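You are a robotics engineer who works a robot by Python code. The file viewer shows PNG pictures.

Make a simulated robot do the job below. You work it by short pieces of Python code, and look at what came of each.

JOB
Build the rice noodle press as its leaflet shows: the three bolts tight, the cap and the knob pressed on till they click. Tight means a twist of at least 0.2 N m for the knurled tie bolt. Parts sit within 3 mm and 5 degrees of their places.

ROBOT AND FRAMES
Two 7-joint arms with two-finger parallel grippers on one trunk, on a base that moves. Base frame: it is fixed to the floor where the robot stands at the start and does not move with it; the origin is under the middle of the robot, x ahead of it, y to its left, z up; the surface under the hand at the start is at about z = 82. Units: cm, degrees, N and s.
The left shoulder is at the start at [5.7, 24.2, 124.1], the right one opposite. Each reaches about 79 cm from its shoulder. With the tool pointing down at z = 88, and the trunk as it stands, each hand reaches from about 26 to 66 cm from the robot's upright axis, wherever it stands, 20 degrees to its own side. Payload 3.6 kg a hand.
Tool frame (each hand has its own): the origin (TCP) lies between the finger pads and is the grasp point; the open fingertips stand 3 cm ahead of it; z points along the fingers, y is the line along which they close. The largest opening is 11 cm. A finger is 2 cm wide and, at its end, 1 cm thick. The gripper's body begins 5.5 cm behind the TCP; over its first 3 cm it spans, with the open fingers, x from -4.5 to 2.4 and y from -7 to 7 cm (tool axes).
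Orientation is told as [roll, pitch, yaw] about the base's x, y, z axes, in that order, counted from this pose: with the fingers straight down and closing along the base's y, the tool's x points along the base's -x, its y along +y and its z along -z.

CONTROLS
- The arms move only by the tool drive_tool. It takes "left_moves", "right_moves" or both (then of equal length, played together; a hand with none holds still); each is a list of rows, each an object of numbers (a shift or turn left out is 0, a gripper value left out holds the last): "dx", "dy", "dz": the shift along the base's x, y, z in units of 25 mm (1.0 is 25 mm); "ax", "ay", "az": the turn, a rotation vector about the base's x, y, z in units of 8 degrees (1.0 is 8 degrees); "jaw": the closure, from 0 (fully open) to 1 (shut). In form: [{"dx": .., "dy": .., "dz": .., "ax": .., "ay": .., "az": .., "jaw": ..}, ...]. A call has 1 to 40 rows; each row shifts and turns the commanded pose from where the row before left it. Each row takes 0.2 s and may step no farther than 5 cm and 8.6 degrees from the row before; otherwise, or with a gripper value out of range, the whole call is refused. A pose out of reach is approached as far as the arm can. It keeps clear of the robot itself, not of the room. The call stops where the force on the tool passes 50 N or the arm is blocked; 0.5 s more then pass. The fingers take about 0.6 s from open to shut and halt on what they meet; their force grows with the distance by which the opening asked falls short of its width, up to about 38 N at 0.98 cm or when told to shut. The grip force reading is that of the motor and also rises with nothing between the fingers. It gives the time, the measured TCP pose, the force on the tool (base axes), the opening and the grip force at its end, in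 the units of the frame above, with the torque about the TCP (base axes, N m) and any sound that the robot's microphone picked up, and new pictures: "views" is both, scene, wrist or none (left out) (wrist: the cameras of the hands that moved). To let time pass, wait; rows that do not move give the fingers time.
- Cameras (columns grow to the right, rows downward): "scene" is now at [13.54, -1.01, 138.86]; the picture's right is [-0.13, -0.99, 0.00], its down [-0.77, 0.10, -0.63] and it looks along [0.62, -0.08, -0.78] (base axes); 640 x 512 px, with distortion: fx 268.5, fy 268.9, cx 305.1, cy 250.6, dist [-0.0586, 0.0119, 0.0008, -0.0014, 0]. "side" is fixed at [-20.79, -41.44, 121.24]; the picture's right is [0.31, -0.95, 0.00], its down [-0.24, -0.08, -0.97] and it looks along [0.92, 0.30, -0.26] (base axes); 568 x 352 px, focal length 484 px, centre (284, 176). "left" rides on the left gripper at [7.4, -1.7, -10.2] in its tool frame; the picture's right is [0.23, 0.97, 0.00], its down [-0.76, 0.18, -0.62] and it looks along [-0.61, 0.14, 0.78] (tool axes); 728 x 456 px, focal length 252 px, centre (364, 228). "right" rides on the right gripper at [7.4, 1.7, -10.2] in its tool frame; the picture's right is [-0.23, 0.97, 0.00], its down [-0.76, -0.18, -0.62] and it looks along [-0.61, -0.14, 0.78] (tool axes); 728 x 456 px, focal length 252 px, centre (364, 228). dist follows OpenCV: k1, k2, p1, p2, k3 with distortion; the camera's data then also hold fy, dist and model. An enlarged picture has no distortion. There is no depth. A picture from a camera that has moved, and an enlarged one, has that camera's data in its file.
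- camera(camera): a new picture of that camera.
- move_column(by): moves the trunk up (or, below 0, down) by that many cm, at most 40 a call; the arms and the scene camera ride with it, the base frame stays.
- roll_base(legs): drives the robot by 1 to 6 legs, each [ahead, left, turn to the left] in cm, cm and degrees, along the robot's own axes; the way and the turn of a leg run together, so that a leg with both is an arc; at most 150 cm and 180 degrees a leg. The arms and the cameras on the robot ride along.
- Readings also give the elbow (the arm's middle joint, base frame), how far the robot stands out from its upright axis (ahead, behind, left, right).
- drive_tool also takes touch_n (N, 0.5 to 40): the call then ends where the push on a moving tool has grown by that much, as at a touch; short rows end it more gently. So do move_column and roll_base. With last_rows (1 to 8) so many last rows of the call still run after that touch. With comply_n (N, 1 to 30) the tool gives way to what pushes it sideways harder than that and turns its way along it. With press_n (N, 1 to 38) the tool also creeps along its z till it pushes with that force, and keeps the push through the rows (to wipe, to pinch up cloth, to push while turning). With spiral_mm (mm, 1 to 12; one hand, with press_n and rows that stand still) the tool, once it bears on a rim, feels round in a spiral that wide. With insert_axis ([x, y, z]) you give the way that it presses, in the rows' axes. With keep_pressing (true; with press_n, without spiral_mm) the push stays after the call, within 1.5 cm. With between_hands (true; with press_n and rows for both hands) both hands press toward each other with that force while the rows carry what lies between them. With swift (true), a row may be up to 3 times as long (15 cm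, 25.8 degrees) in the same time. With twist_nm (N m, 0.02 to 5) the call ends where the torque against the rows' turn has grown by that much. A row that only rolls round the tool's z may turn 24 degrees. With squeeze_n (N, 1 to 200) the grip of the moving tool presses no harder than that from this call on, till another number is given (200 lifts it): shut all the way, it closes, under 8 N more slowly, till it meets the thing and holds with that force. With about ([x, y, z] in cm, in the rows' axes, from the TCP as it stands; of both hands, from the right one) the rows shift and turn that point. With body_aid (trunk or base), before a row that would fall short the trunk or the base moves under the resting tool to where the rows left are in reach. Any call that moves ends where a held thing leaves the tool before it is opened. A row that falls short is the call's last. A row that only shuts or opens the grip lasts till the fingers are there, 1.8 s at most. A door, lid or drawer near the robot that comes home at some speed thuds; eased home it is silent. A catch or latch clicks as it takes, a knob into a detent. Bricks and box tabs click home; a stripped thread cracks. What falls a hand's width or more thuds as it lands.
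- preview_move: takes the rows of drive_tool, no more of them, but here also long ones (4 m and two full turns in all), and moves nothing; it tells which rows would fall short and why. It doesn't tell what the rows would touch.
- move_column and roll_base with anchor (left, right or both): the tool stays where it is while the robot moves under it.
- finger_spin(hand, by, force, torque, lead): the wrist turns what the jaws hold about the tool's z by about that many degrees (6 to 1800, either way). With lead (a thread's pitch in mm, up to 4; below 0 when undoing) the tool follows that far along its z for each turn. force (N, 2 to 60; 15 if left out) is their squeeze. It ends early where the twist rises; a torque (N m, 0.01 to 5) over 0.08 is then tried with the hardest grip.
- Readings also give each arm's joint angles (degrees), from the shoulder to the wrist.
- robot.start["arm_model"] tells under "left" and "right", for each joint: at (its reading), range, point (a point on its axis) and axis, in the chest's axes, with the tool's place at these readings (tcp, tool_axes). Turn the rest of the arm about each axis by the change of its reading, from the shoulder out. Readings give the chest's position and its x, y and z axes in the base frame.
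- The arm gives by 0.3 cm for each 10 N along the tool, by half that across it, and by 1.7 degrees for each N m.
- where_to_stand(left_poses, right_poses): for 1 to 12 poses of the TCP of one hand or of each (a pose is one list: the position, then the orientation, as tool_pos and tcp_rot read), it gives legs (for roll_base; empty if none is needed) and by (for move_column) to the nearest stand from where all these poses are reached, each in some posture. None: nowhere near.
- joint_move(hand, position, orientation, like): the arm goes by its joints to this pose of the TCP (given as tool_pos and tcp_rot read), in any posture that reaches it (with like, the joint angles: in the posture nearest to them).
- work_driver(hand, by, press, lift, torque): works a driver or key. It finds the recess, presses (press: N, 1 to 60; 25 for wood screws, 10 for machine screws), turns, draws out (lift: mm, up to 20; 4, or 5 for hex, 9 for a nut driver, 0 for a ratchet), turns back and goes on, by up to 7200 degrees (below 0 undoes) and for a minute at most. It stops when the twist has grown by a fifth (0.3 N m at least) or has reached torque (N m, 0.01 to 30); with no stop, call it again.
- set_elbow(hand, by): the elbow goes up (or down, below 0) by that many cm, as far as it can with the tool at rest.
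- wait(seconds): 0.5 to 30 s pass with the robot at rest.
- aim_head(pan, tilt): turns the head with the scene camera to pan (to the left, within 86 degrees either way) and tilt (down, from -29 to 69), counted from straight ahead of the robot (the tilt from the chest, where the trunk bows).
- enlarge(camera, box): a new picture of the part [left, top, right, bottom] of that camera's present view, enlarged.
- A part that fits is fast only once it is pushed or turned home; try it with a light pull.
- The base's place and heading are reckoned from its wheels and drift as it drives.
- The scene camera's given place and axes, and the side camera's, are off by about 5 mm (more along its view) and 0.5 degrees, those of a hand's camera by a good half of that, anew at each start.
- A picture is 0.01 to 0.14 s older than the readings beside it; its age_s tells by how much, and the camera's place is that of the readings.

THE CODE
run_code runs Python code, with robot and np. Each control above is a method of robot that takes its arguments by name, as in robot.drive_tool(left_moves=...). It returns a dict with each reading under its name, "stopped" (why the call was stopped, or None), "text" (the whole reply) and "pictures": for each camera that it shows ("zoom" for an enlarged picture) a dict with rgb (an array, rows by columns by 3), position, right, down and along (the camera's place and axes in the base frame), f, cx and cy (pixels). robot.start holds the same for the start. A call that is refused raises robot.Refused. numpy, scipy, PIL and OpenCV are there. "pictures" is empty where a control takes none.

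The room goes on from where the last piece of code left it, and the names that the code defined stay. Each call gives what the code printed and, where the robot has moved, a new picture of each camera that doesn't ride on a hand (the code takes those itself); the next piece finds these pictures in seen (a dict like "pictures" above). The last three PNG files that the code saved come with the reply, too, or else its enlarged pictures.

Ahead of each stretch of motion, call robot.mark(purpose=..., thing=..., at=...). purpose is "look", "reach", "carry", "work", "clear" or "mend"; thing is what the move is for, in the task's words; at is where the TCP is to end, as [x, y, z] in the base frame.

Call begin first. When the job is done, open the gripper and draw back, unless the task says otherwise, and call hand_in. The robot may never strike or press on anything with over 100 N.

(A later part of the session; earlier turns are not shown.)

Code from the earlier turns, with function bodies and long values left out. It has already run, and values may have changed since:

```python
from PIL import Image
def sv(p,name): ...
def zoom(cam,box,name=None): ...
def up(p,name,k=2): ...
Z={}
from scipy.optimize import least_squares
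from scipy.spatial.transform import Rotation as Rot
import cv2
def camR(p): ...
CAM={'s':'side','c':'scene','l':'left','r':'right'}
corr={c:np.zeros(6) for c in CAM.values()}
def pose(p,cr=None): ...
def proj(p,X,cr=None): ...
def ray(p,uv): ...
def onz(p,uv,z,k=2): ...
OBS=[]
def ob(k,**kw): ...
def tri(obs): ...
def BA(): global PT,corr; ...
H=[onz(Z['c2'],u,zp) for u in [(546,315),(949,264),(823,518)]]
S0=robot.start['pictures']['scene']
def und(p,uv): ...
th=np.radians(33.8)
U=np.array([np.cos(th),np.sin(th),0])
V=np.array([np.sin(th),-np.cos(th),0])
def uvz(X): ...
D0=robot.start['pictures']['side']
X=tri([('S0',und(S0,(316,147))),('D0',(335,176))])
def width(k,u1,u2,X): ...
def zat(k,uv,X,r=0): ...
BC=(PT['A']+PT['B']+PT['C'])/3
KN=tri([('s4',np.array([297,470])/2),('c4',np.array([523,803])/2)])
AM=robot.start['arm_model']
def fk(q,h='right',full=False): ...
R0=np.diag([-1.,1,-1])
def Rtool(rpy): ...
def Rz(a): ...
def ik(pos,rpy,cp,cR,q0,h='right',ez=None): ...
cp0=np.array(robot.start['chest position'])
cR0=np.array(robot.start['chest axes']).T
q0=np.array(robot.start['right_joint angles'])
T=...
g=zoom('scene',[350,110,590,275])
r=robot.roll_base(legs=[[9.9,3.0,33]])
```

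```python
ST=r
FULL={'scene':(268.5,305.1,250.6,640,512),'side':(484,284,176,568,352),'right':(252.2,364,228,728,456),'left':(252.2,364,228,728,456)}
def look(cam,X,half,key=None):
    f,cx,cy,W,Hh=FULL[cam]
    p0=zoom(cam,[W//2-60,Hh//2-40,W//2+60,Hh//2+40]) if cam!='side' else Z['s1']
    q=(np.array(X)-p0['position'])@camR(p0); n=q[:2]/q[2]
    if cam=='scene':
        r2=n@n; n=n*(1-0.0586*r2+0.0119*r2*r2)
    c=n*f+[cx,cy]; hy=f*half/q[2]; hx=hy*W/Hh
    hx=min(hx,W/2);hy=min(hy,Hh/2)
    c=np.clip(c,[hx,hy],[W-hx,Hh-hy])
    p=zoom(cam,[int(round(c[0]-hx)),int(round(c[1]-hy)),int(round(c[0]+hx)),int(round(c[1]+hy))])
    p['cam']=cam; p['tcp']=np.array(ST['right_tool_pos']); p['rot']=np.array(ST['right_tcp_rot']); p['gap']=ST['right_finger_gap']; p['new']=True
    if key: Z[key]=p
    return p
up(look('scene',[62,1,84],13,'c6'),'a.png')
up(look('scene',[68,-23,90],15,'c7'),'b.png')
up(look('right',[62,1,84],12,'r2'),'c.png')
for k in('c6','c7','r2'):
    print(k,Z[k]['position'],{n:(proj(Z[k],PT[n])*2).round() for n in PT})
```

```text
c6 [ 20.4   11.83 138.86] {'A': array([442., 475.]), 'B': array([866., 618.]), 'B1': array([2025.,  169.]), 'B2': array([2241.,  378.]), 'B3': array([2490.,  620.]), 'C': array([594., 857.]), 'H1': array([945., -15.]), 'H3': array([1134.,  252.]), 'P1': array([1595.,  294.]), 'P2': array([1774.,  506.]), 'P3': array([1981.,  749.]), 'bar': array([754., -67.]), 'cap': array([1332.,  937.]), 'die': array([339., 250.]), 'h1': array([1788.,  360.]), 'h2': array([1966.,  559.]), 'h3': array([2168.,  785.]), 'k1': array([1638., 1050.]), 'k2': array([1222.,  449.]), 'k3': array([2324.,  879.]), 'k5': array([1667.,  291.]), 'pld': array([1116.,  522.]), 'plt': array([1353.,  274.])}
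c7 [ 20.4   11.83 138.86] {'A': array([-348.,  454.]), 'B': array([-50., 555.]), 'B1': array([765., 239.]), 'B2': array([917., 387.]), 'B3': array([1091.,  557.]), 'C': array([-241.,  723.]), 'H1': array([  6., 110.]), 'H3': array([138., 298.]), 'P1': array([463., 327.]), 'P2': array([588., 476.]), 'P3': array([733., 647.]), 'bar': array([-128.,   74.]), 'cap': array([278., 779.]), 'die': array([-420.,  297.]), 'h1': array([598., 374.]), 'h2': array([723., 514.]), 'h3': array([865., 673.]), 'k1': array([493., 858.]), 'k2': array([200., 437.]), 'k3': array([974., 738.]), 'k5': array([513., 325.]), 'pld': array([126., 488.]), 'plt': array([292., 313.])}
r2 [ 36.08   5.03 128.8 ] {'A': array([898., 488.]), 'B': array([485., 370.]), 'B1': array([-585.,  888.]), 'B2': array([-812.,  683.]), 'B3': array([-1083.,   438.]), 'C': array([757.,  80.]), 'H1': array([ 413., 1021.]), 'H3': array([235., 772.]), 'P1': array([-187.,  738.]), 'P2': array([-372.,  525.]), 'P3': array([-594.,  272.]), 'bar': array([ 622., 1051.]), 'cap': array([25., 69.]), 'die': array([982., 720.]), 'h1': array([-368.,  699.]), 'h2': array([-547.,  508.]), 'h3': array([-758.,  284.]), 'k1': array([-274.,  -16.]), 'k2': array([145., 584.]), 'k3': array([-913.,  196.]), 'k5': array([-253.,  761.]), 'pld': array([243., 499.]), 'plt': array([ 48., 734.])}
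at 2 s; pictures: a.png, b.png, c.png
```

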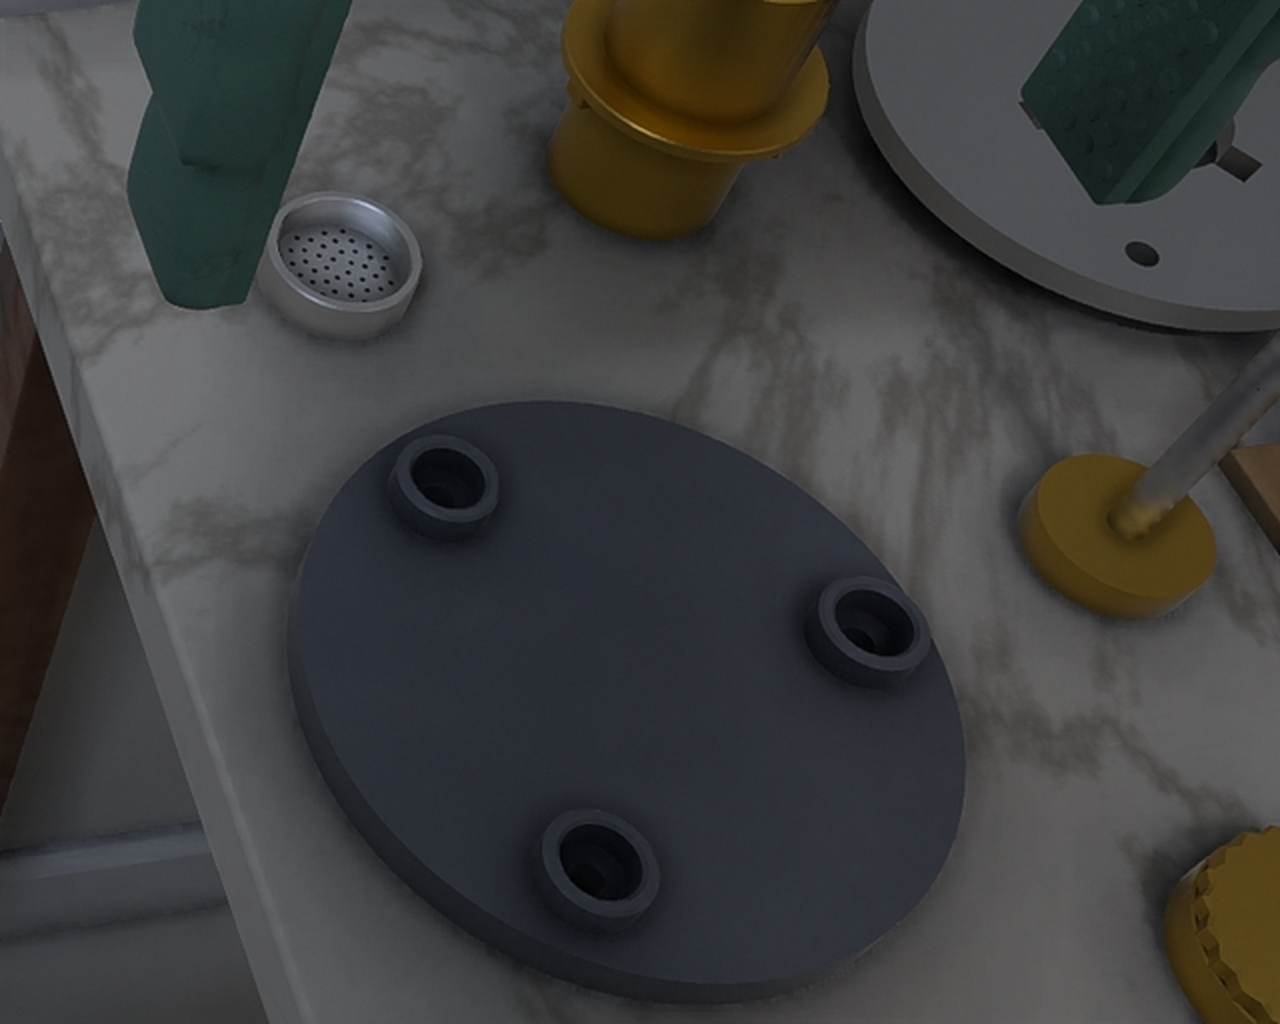

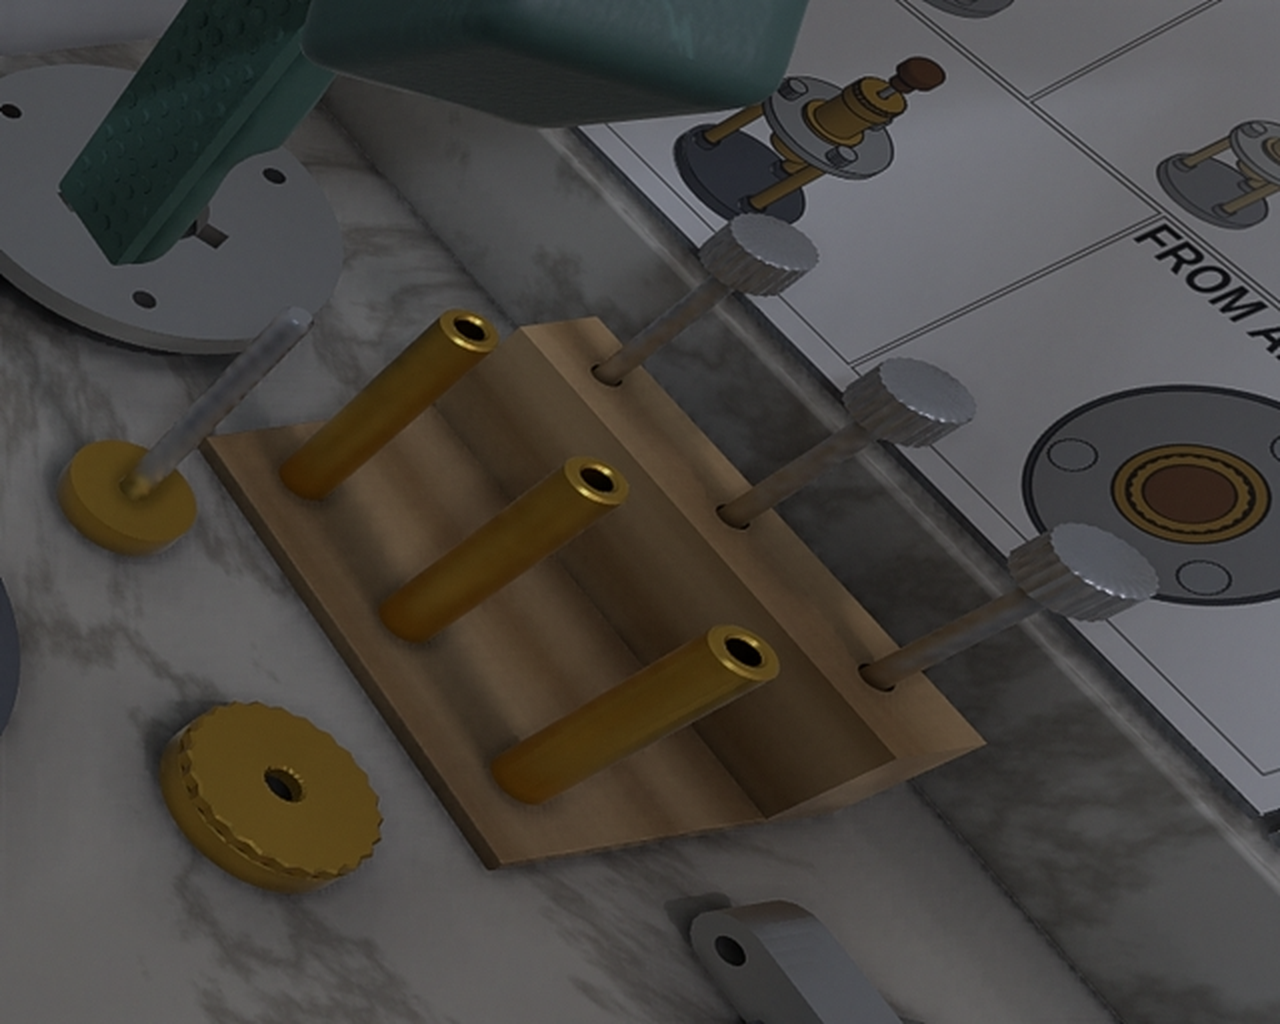

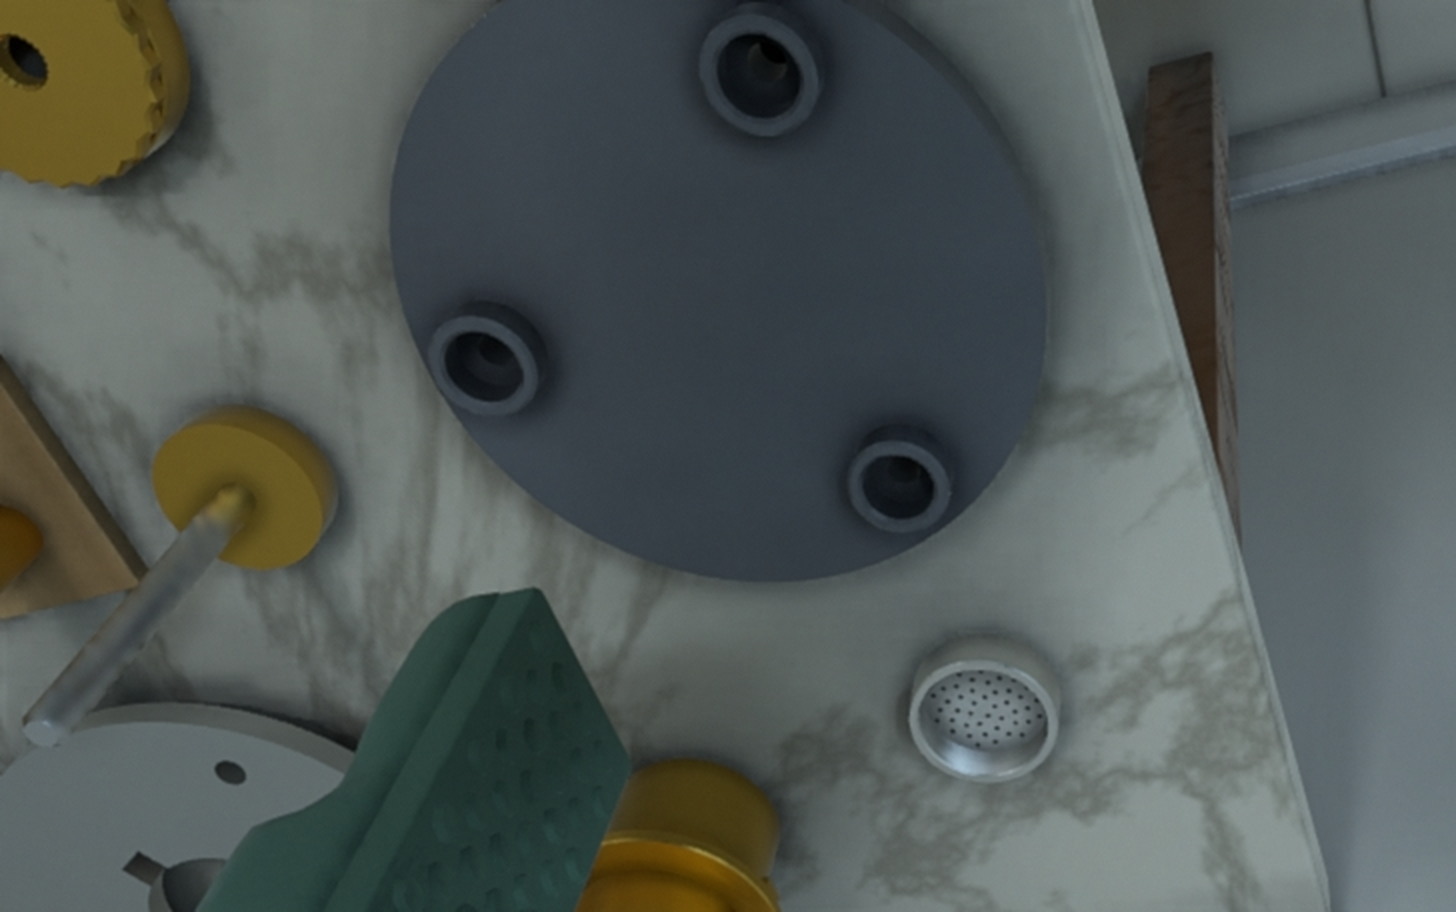

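```python
from scipy.spatial.transform import Slerp
from scipy.ndimage import gaussian_filter1d, map_coordinates
def P(): return np.array(ST['right_tool_pos'],float)
def RPY(): return np.array(ST['right_tcp_rot'],float)
def E(rpy): return Rot.from_euler('xyz',rpy,degrees=True)
JAW=0.0
def rep(r):
    extra=[l for l in r['text'].split('\n') if not l.startswith(('left_','right_','trunk','robot x','stands','chest','head pan','time_s','at '))]
    print('t',r.get('time_s'),'pos',r['right_tool_pos'],'rot',r['right_tcp_rot'],'F',r['right_force'],'T',r['right_wrist_torque'],'gap',r['right_finger_gap'],'g',r['right_grasp_force'],'q',r['right_joint angles'],'stop',r['stopped'],extra)
def drive(rows,**kw):
    global ST,JAW
    ST=robot.drive_tool(right_moves=rows,**kw); rep(ST)
    for w in rows:
        if 'jaw' in w: JAW=w['jaw']
    return ST
def jw(gap): return float(np.clip(1-gap/11.0,0,1))
def row(d=(0,0,0),a=(0,0,0),jaw=None):
    w=dict(dx=float(d[0])/2.5,dy=float(d[1])/2.5,dz=float(d[2])/2.5,ax=float(a[0])/8,ay=float(a[1])/8,az=float(a[2])/8)
    if jaw is not None: w['jaw']=float(jaw)
    return w
def curve(pts,rad):
    pts=[np.array(p,float) for p in pts]; out=[pts[0]]
    for i in range(1,len(pts)-1):
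        a,b,c=pts[i-1:i+2]; la,lc=np.linalg.norm(a-b),np.linalg.norm(c-b)
        ri=rad[i-1] if np.ndim(rad) else rad
        p0=b+(a-b)/la*min(ri,la*(1 if i==1 else .5)); p2=b+(c-b)/lc*min(ri,lc*(1 if i==len(pts)-2 else .5))
        out+=[(1-t)**2*p0+2*t*(1-t)*b+t*t*p2 for t in np.linspace(0,1,15)]
    return np.array(out+[pts[-1]])
def plan(pts,rpy=None,gap=None,step=3.5,rad=4,turn=(0,1),jt=(0,1),nmin=2):
    C=curve([P()]+list(pts),rad); s=np.r_[0,np.cumsum(np.linalg.norm(np.diff(C,axis=0),axis=1))]
    rv=(E(rpy)*E(RPY()).inv()).as_rotvec(degrees=True) if rpy is not None else np.zeros(3)
    for n in range(nmin,41):
        t=(np.arange(n)+.5); ramp=min(3,n/2); v=np.minimum(1,np.minimum(t,n-t)/ramp); f=np.r_[0,np.cumsum(v)]/v.sum()
        g=np.clip((f-turn[0])/(turn[1]-turn[0]),0,1)
        if np.diff(f).max()*s[-1]<=step and np.diff(g).max()*np.linalg.norm(rv)<=8.3: break
    Q=np.array([np.interp(f*s[-1],s,C[:,k]) for k in range(3)]).T
    j=np.clip((f-jt[0])/(jt[1]-jt[0]),0,1); j0=jw(ST['right_finger_gap'])
    return [row(Q[i+1]-Q[i],rv*(g[i+1]-g[i]),None if gap is None or j[i+1]==0 else j0+(jw(gap)-j0)*j[i+1]) for i in range(n)]
def go(pts,rpy=None,gap=None,step=3.5,rad=4,turn=(0,1),jt=(0,1),nmin=2,**kw):
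    return drive(plan(pts,rpy,gap,step,rad,turn,jt,nmin),**kw)
YAW=-56.2; DN=[0,0,YAW]
def at(X,z): return np.array([X[0],X[1],z],float)
rows=plan([at(PT['P3'],107),at(PT['P3'],99)],DN,gap=4.6,rad=8)
print(len(rows),robot.preview_move(right_moves=rows)['text'])
robot.mark(purpose='reach',thing='first pillar',at=list(at(PT['P3'],92.5)))
drive(rows)
print(ST['chest position'],ST['right_elbow'])
up(look('right',at(PT['P3'],95),9,'r3'),'a.png')
```

```text
16 every row is in reach
t 5.8 pos [61.73, -24.3, 98.97] rot [0.1, -0.1, -56.3] F [0.4, 0.3, -0.8] T [0.0, -0.04, -0.01] gap 4.61 g 0.1 q [119.6, 107.5, -119.1, 112.9, -132.2, 105.2, -116.8] stop None ["right joints allow a turn about the tool's z of: [310.0, -60.0]"]
[11.58, 7.48, 124.38] [37.46, -40.68, 120.23]
at 6 s; pictures: scene, side, a.png
```

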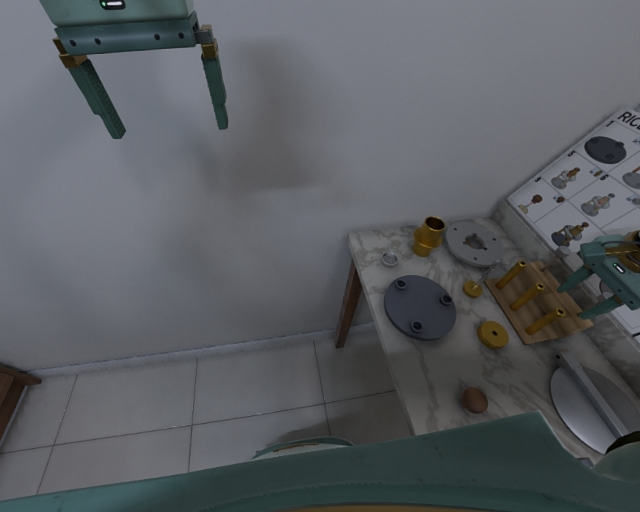

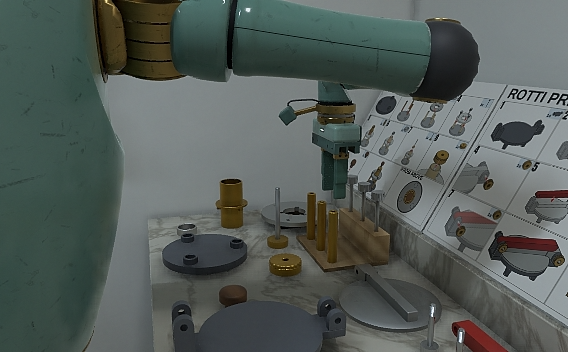

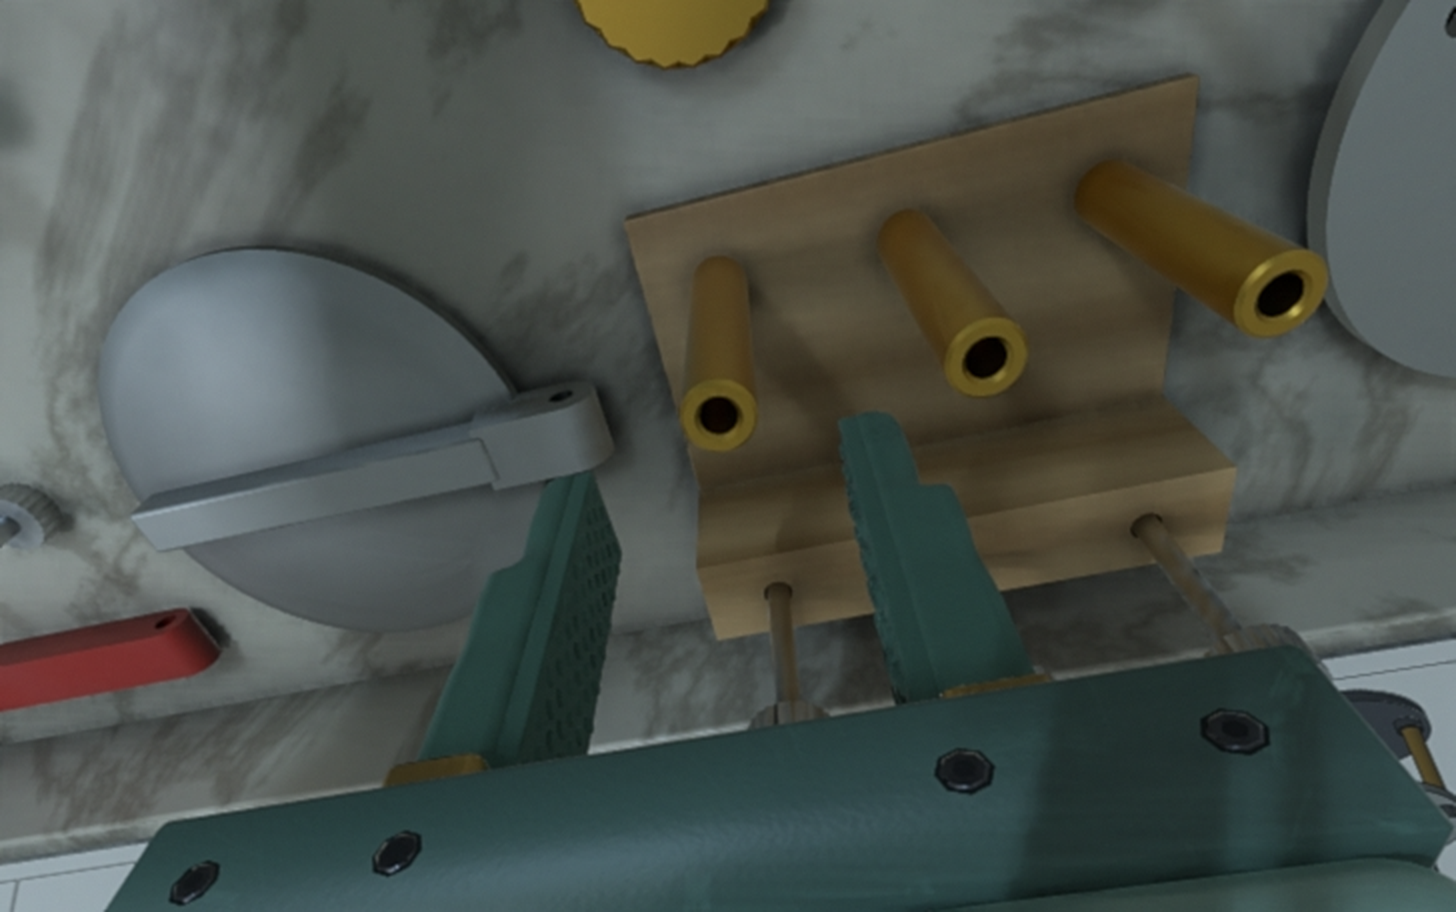

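```python
up(look('side',at(PT['P3'],96),6,'s6'),'a.png')
up(look('right',[68,-14,86],11,'r4'),'b.png')
up(look('scene',at(PT['P3'],95),6.5,'c8'),'c.png')
def tool2base(p,X):
    return p['tcp']+np.asarray(X,float)@Rtool(p['rot']).T
for k in('s6','r3','c8'):
    p=Z[k]; g=p['gap']/2
    print(k,[(proj(p,tool2base(p,X))*2).round() for X in [(1,g,3),(-1,g,3),(1,-g,3),(-1,-g,3)]])
p=Z['r3']; print((p['position']-p['tcp'])@Rtool(p['rot']), Rtool(p['rot']).T@camR(p))
p=Z['r2']; print((p['position']-p['tcp'])@Rtool(p['rot']), Rtool(p['rot']).T@camR(p))
```

```text
s6 [array([453., 332.]), array([559., 323.]), array([550., 408.]), array([661., 398.])]
r3 [array([842., 411.]), array([856., 504.]), array([599., 462.]), array([630., 548.])]
c8 [array([442., 349.]), array([562., 331.]), array([695., 634.]), array([821., 614.])]
[  7.25   1.61 -10.33] [[-0.23 -0.76 -0.61]
 [ 0.97 -0.18 -0.14]
 [ 0.   -0.62  0.78]]
[  7.39   1.75 -10.39] [[-0.23 -0.76 -0.61]
 [ 0.97 -0.18 -0.14]
 [-0.   -0.63  0.78]]
at 6 s; pictures: a.png, b.png, c.png
```

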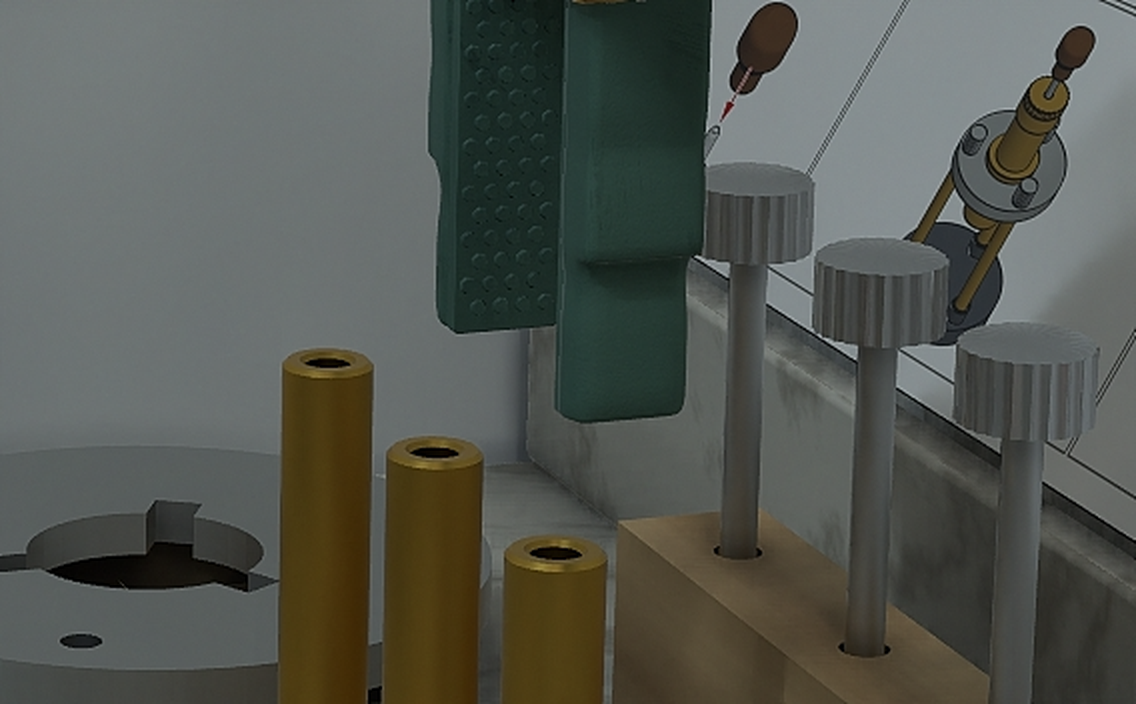

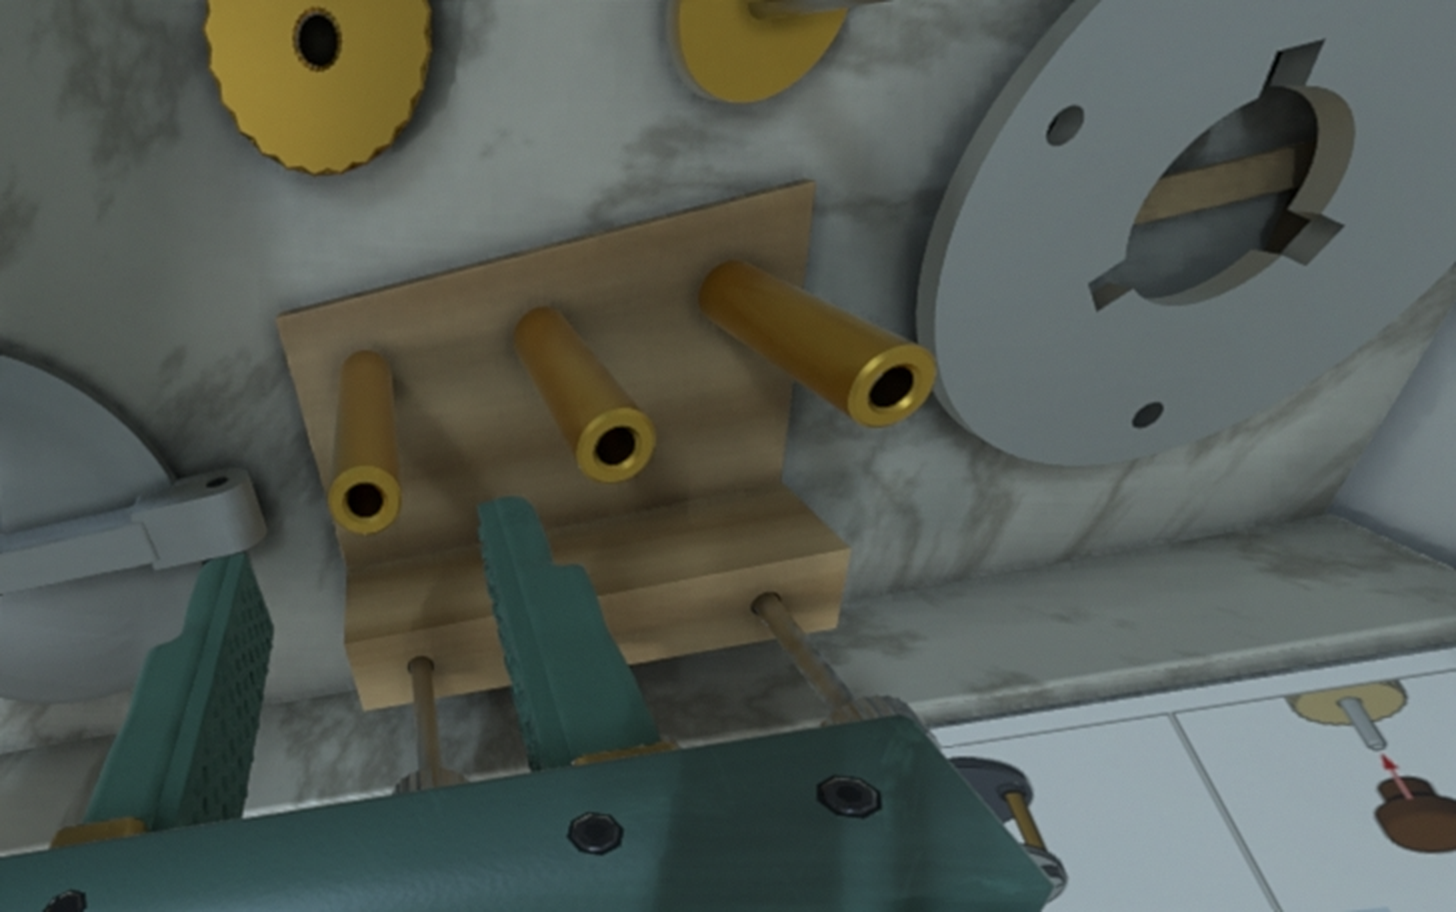

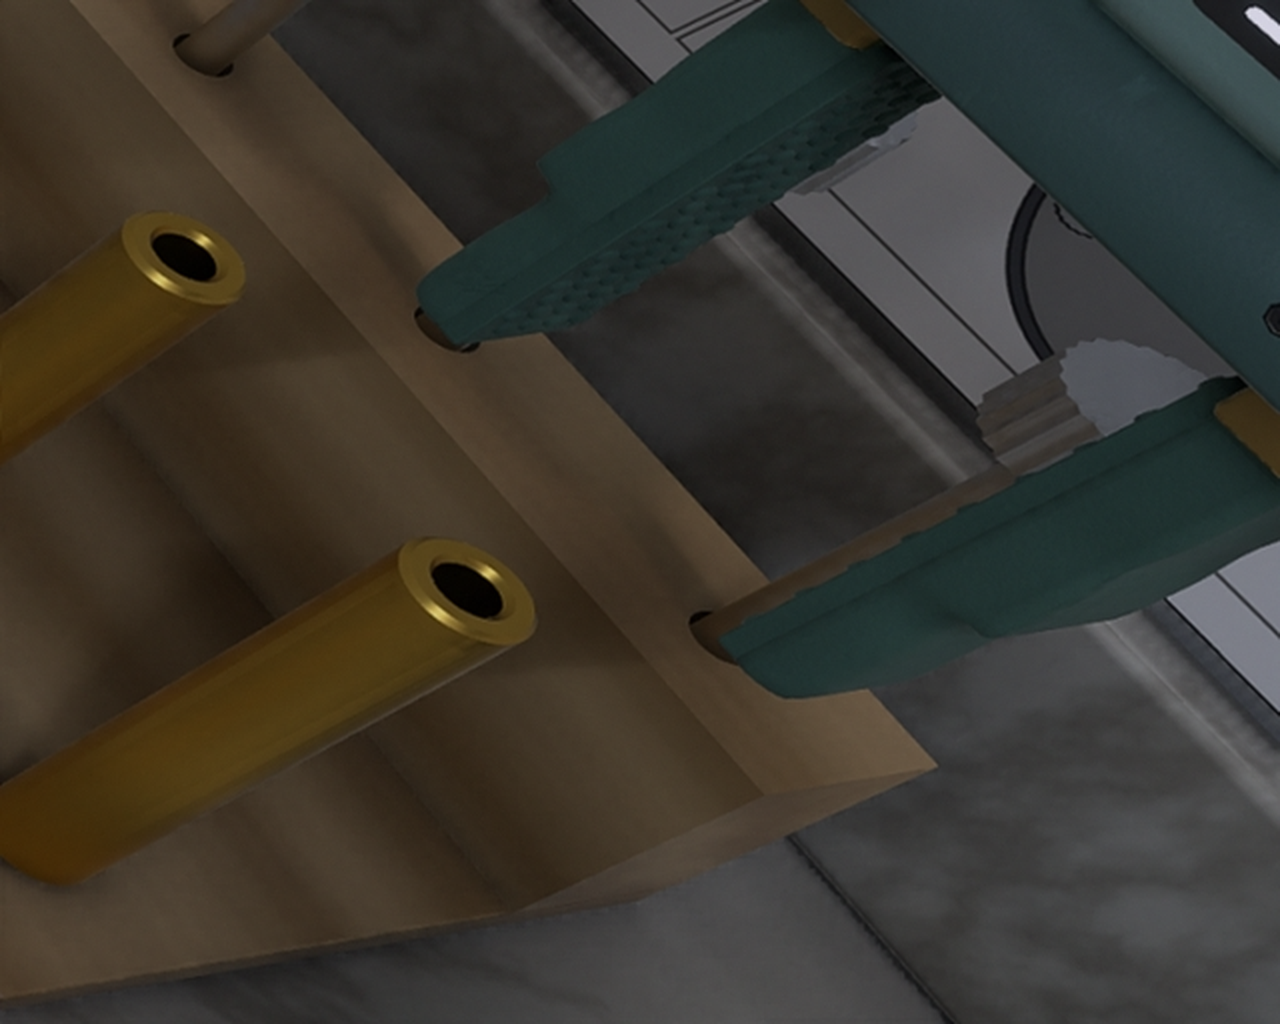

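```python
from scipy.ndimage import gaussian_filter
def gray(p,ch=None):
    a=p['rgb'].astype(float)
    if ch=='gold': return gaussian_filter((a[...,0]-a[...,2])/(a.sum(-1)+15)*150,0.7)
    return gaussian_filter(a.mean(-1),0.6)
def edges(G,pts,nrm,w,pol):
    s=np.arange(-w,w+.01,.25); xy=pts[:,None,:]+nrm[:,None,:]*s[None,:,None]
    v=map_coordinates(G,[xy[...,1]-.5,xy[...,0]-.5],order=1,mode='nearest')
    g=gaussian_filter1d(v,2.5,axis=1,order=1,mode='nearest')*4
    g=np.abs(g) if pol==0 else g*pol
    i=np.clip(g.argmax(1),1,len(s)-2); n=np.arange(len(i)); a,b,c=g[n,i-1],g[n,i],g[n,i+1]
    d=s[i]+.25*np.clip(.5*(a-c)/(a-2*b+c-1e-9),-1,1)
    e=pts+nrm*d[:,None]; ok=(e[:,0]>2)&(e[:,1]>2)&(e[:,0]<G.shape[1]-2)&(e[:,1]<G.shape[0]-2)&(b>0.8)
    return e,ok
def circ(X,r,a): return np.asarray(X)+r*np.stack([np.cos(a),np.sin(a),0*a],-1)
def fitc(p,X,r,pol=1,w=0.2,uv=None,arc=None,ch=None,fixr=False):
    G=gray(p,ch); X=np.array(X,float)
    if uv is not None: X=onz(p,uv,X[2])
    a=np.radians(np.arange(0,360,4.) if arc is None else np.concatenate([np.arange(x,y,2.) for x,y in arc]))
    o,R=pose(p)
    for it in range(3):
        c=proj(p,circ(X,r,a)); t=proj(p,circ(X,r,a+.01))-c; n=np.stack([t[:,1],-t[:,0]],-1); n/=np.linalg.norm(n,axis=1)[:,None]
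        n*=np.sign(((proj(p,circ(X,r+.01,a))-c)*n).sum(1))[:,None]
        sc=p['f']/((X-o)@R[:,2]); e,ok=edges(G,c,n,max(2,w*sc/(1+it*1.5)),pol); e=e[ok]
        d=np.c_[(e[:,0]-p['cx'])/p['f'],(e[:,1]-p['cy'])/p['f'],np.ones(len(e))]@R.T; Q=o+d*((X[2]-o[2])/d[:,2])[:,None]
        s=least_squares(lambda x:np.linalg.norm(Q[:,:2]-x[:2],axis=1)-(r if fixr else x[2]),[X[0],X[1],r],loss='soft_l1' if it==0 else 'cauchy',f_scale=.015)
        X[:2]=s.x[:2]; r=s.x[2]
    return X,r,float(np.median(np.abs(s.fun)))
RAD=dict(A=.95,B=.95,C=.95,P1=.46,P2=.46,P3=.46,H1=.44,H2=.44,H3=.44,bar=2.27)
PT['H2']=H[1]
ob('c6',A=(445,478),B=(873,622),C=(601,862),die=(345,251),H3=(1142,254),pld=(1126,524))
ob('c7',P1=(470,329),P2=(596,480),P3=(743,652),H1=(10,111),H2=(274,176),H3=(144,299),cap=(285,784),B1=(774,243),B2=(927,392),B3=(1105,564),k1=(500,863),k2=(206,439),k3=(987,742),k4=(596,317),k5=(520,327),h1=(606,375),h2=(733,517),h3=(877,677))
ob('r2',A=(899,487),B=(484,366),C=(759,73),die=(983,721),H3=(230,772),cap=(22,60),pld=(239,496))
ob('c2',H2=(949,264))
ob('r3',P3=(718,415),P2=(986,357),P1=(1280,294),k1=(626,220),k2=(1198,78),k3=(717,639),k4=(1222,551),k5=(1237,466),h3=(778,593),h1=(1146,526))
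ob('r4',cap=(317,39),H3=(1065,125),H2=(1147,414))
ob('s6',P1=(327,362),P2=(434,452),P3=(555,552),H3=(81,640),h1=(737,552),h2=(864,650))
def refine(i0=0):
    for i,(k,n,uv) in enumerate(OBS):
        if i>=i0 and n in RAD and (k,n)!=('c3','P3'):
            X,rr,e=fitc(Z[k],PT[n],RAD[n],uv=uv*2-.5,w=.1); u=proj(Z[k],X)
            print(k,n,(u-uv).round(1),round(rr,3),round(e,3),end=' | ')
            if np.linalg.norm(u-uv)<2: OBS[i]=(k,n,u)
refine()
for k in Z:
    if 'cam' not in Z[k]: Z[k]['cam']=CAM[k[0]]
drift=np.zeros(3); PN={}
def pkey(p): return (p['cam'],)+tuple(p['position'])
def pose(p,cr=None):
    cr=cr or corr; c=cr[p['cam']]; R=p.get('R')
    if R is None: R=p['R']=camR(p)
    o=np.array(p['position'])+R@c[:3]; R=R@Rot.from_rotvec(np.radians(c[3:])).as_matrix()
    n=cr.get(pkey(p))
    if n is not None: o=o+n[:3]; R=Rot.from_rotvec(np.radians(n[3:])).as_matrix()@R
    if p['cam']!='side' and not p.get('new') and 'drift' in cr:
        d=cr['drift']; M=Rz(d[2]); o=M@o+[d[0],d[1],0]; R=M@R
    return o,R
NS=np.array([.05,.05,.05,.02,.02,.02])
def BA():
    global corr
    names=sorted({n for k,n,uv in OBS if sum(1 for o in OBS if o[1]==n)>1})
    X0=[tri([(k,uv) for k,n,uv in OBS if n==m]) for m in names]
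    sig={'side':[.45,.45,.7,.45,.45,.45],'scene':[.4,.4,.7,.4,.4,.4],'left':[.22,.22,.35,.25,.25,.25],'right':[.22,.22,.35,.25,.25,.25],'drift':[.3,.3,.4,1,1,1]}
    for k,n,uv in OBS:
        if Z[k]['cam'] in('left','right'): sig[pkey(Z[k])]=NS
    cams=list(sig); N=6*len(cams); by={}
    for k,n,uv in OBS:
        if n in names: by.setdefault(k,[]).append((names.index(n),uv,.25 if n in RAD else .8))
    by={k:([a[0] for a in v],np.array([a[1] for a in v]),np.array([a[2] for a in v])[:,None]) for k,v in by.items()}
    def res(x):
        cr={c:x[6*i:6*i+6] for i,c in enumerate(cams)}; Pm=x[N:].reshape(-1,3); Pd=dict(zip(names,Pm))
        r=[((proj(Z[k],Pm[i],cr)-uv)/s).ravel() for k,(i,uv,s) in by.items()]
        r+=[cr[c]/np.array(sig[c]) for c in cams]
        for g in (['A','B','C'],['P1','P2','P3'],['B1','B2','B3'],['H1','H2','H3'],['k1','k2'],['k3','k4','k5','h1','h2','h3']):
            z=np.array([Pd[n][2] for n in g]); r.append((z-z.mean())/0.005)
        r.append((Pd['plt']-Pd['pld'])[:2]/0.02)
        for f in EXTRA: r.append(f(cr,Pd))
        return np.concatenate(r)
    s=least_squares(res,np.concatenate([np.concatenate([corr.get(c,np.zeros(6)) for c in cams]),np.ravel(X0)]),loss='soft_l1',f_scale=2,max_nfev=30)
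    corr={c:s.x[6*i:6*i+6] for i,c in enumerate(cams)}
    PT.update(zip(names,s.x[N:].reshape(-1,3)))
    sd=np.sqrt(np.diag(np.linalg.inv(s.jac.T@s.jac)))
    print('\nrms',np.sqrt(np.mean(s.fun**2)),'sd right',sd[18:24],'sd A',sd[N:N+3])
EXTRA=[]
BA()
for c in corr: print(c,corr[c])
print({n:PT[n] for n in PT})
LL=[robot.camera(camera='left')['pictures']['left']['position'],ST['left_tool_pos']]; print(LL)
for k in('s6','r3','c8'):
    p=Z[k]; g=p['gap']/2
    print(k,[(proj(p,tool2base(p,X))*2).round() for X in [(1,g,3),(-1,g,3),(1,-g,3),(-1,-g,3)]])
```

```text
s1 A [-0.5  0.6] 0.9 0.025 | s1 B [0.  0.5] 0.908 0.022 | s1 C [-0.3  0.5] 0.909 0.021 | c1 A [0.2 0.1] 0.949 0.005 | c1 B [-0.  -0.1] 0.949 0.004 | c1 C [-0.7 -0.7] 0.951 0.004 | l1 A [-0.7 -0. ] 0.961 0.008 | l1 B [-0.6 -0.2] 0.949 0.004 | l1 C [-0.5  0.5] 0.953 0.008 | r1 B [0.4 0.1] 0.94 0.006 | l3 P2 [0.1 0.6] 0.439 0.005 | l3 P3 [0.  0.3] 0.443 0.005 | c3 P1 [-0.1  0.2] 0.437 0.008 | c3 P2 [0.4 0.3] 0.44 0.005 | s3 P1 [-0.4  0.1] 0.416 0.024 | s3 P2 [-0.1  0.8] 0.405 0.031 | s3 P3 [0.2 0.5] 0.431 0.017 | c2 bar [-0.5 -0.1] 2.283 0.008 | c2 H1 [0.2 0.1] 0.443 0.003 | c2 H3 [0.1 0.2] 0.45 0.002 | s2 bar [0.4 0.3] 2.215 0.03 | s2 H3 [0.3 0.1] 0.443 0.008 | l2 bar [-0.1  0.4] 2.274 0.006 | l2 H1 [-0.2  0.4] 0.436 0.002 | c6 A [ 1.6 -0. ] 0.949 0.004 | c6 B [0.5 0.1] 0.949 0.005 | c6 C [-0.3 -0.2] 0.949 0.004 | c6 H3 [-0.1 -0.2] 0.448 0.002 | c7 P1 [-0.2  0.4] 0.434 0.01 | c7 P2 [ 0.4 -0.3] 0.437 0.005 | c7 P3 [ 0.1 -0.1] 0.439 0.007 | c7 H1 [ 0.1 -0.1] 0.436 0.004 | c7 H2 [-0.1 -0.2] 0.438 0.004 | c7 H3 [-0.1  0.1] 0.441 0.002 | r2 A [-0.6 -0.1] 0.951 0.005 | r2 B [-0.7  0.4] 0.95 0.004 | r2 C [-0.4  1.5] 0.947 0.003 | r2 H3 [0.  0.2] 0.437 0.002 | c2 H2 [0.  0.1] 0.446 0.003 | r3 P3 [ 0.1 -0. ] 0.459 0.007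 | r3 P2 [-0.3  0.3] 0.455 0.007 | r3 P1 [-0.1  0.4] 0.443 0.005 | r4 H3 [-0.2  0.3] 0.442 0.003 | r4 H2 [0.2 0.4] 0.43 0.004 | s6 P1 [0.4 0.4] 0.349 0.018 | s6 P2 [0.3 0.1] 0.361 0.03 | s6 P3 [0.3 0.4] 0.368 0.017 | s6 H3 [-0.1  0.4] 0.445 0.006 | 
rms 0.492207984885671 sd right [0.08 0.13 0.18 0.08 0.09 0.11] sd A [0.11 0.1  0.25]
side [-0.41  0.18 -0.23  0.21  0.36 -0.03]
scene [ 0.26  0.11 -0.23  0.32  0.02  0.3 ]
left [ 0.12  0.11  0.36 -0.22  0.41  0.11]
right [-0.11 -0.08 -0.45  0.16  0.08 -0.11]
drift [-0.2  -0.21 -0.04 -0.   -0.    0.  ]
('left', np.float64(38.27), np.float64(8.48), np.float64(137.68)) [ 0.01  0.01 -0.    0.   -0.    0.  ]
('right', np.float64(23.07), np.float64(-15.37), np.float64(128.71)) [ 0.03  0.05  0.04  0.01 -0.01  0.  ]
('right', np.float64(36.08), np.float64(5.03), np.float64(128.8)) [-0.   -0.1  -0.08 -0.01  0.01 -0.  ]
('right', np.float64(59.02), np.float64(-17.37), np.float64(109.29)) [ 0.01  0.    0.03 -0.01  0.    0.  ]
{'A': array([60.67,  5.16, 84.63]), 'B': array([60.92, -5.55, 84.63]), 'B1': array([ 76.4 , -25.29,  95.63]), 'B2': array([ 71.42, -28.61,  95.63]), 'B3': array([ 66.42, -31.93,  95.63]), 'C': array([51.52, -0.41, 84.63]), 'H1': array([85.79, -5.33, 84.22]), 'H3': array([ 76.87, -11.27,  84.22]), 'P1': array([ 71.52, -17.93,  92.54]), 'P2': array([ 66.54, -21.24,  92.54]), 'P3': array([ 61.57, -24.55,  92.54]), 'bar': array([76.07,  2.06, 92.24]), 'cap': array([ 57.28, -16.74,  83.82]), 'die': array([68.13,  9.42, 83.32]), 'h1': array([ 76.47, -25.32,  87.8 ]), 'h2': array([ 71.48, -28.64,  87.8 ]), 'h3': array([ 66.53, -31.97,  87.8 ]), 'k1': array([ 58.21, -23.9 ,  82.5 ]), 'k2': array([ 72.24, -14.56,  82.5 ]), 'k3': array([ 65.33, -34.66,  87.8 ]), 'k5': array([ 77.68, -22.64,  87.8 ]), 'pld': array([ 67.88, -11.76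,  83.18]), 'plt': array([ 67.88, -11.76,  94.29]), 'H2': array([ 86.48, -16.03,  84.22]), 'k4': array([ 79.44, -25.28,  87.8 ])}
[array([ 35.86,  33.19, 137.56]), [41.09, 38.78, 127.49]]
s6 [array([448., 329.]), array([553., 320.]), array([545., 403.]), array([655., 394.])]
r3 [array([843., 412.]), array([856., 505.]), array([601., 463.]), array([632., 549.])]
c8 [array([447., 341.]), array([567., 323.]), array([700., 626.]), array([826., 606.])]
at 6 s; pictures: none, as the robot has not moved
```

```python
def upg(p,name,k=2,g=0.7,marks=None):
    a=(255*(p['rgb']/255.)**g).astype(np.uint8); a=cv2.resize(a,None,fx=k,fy=k,interpolation=cv2.INTER_CUBIC)
    for M in (marks or []):
        for u in np.atleast_2d(proj(p,M))*k-.5: cv2.circle(a,(int(round(u[0])),int(round(u[1]))),1,(255,0,0),-1)
    Image.fromarray(a).save(name); return a
upg(look('right',P()-[0,0,2.8],2.4,'r5'),'a.png')
upg(look('side',P()-[0,0,1.5],2.6,'s7'),'b.png')
```

```text
at 6 s; pictures: a.png, b.png
```

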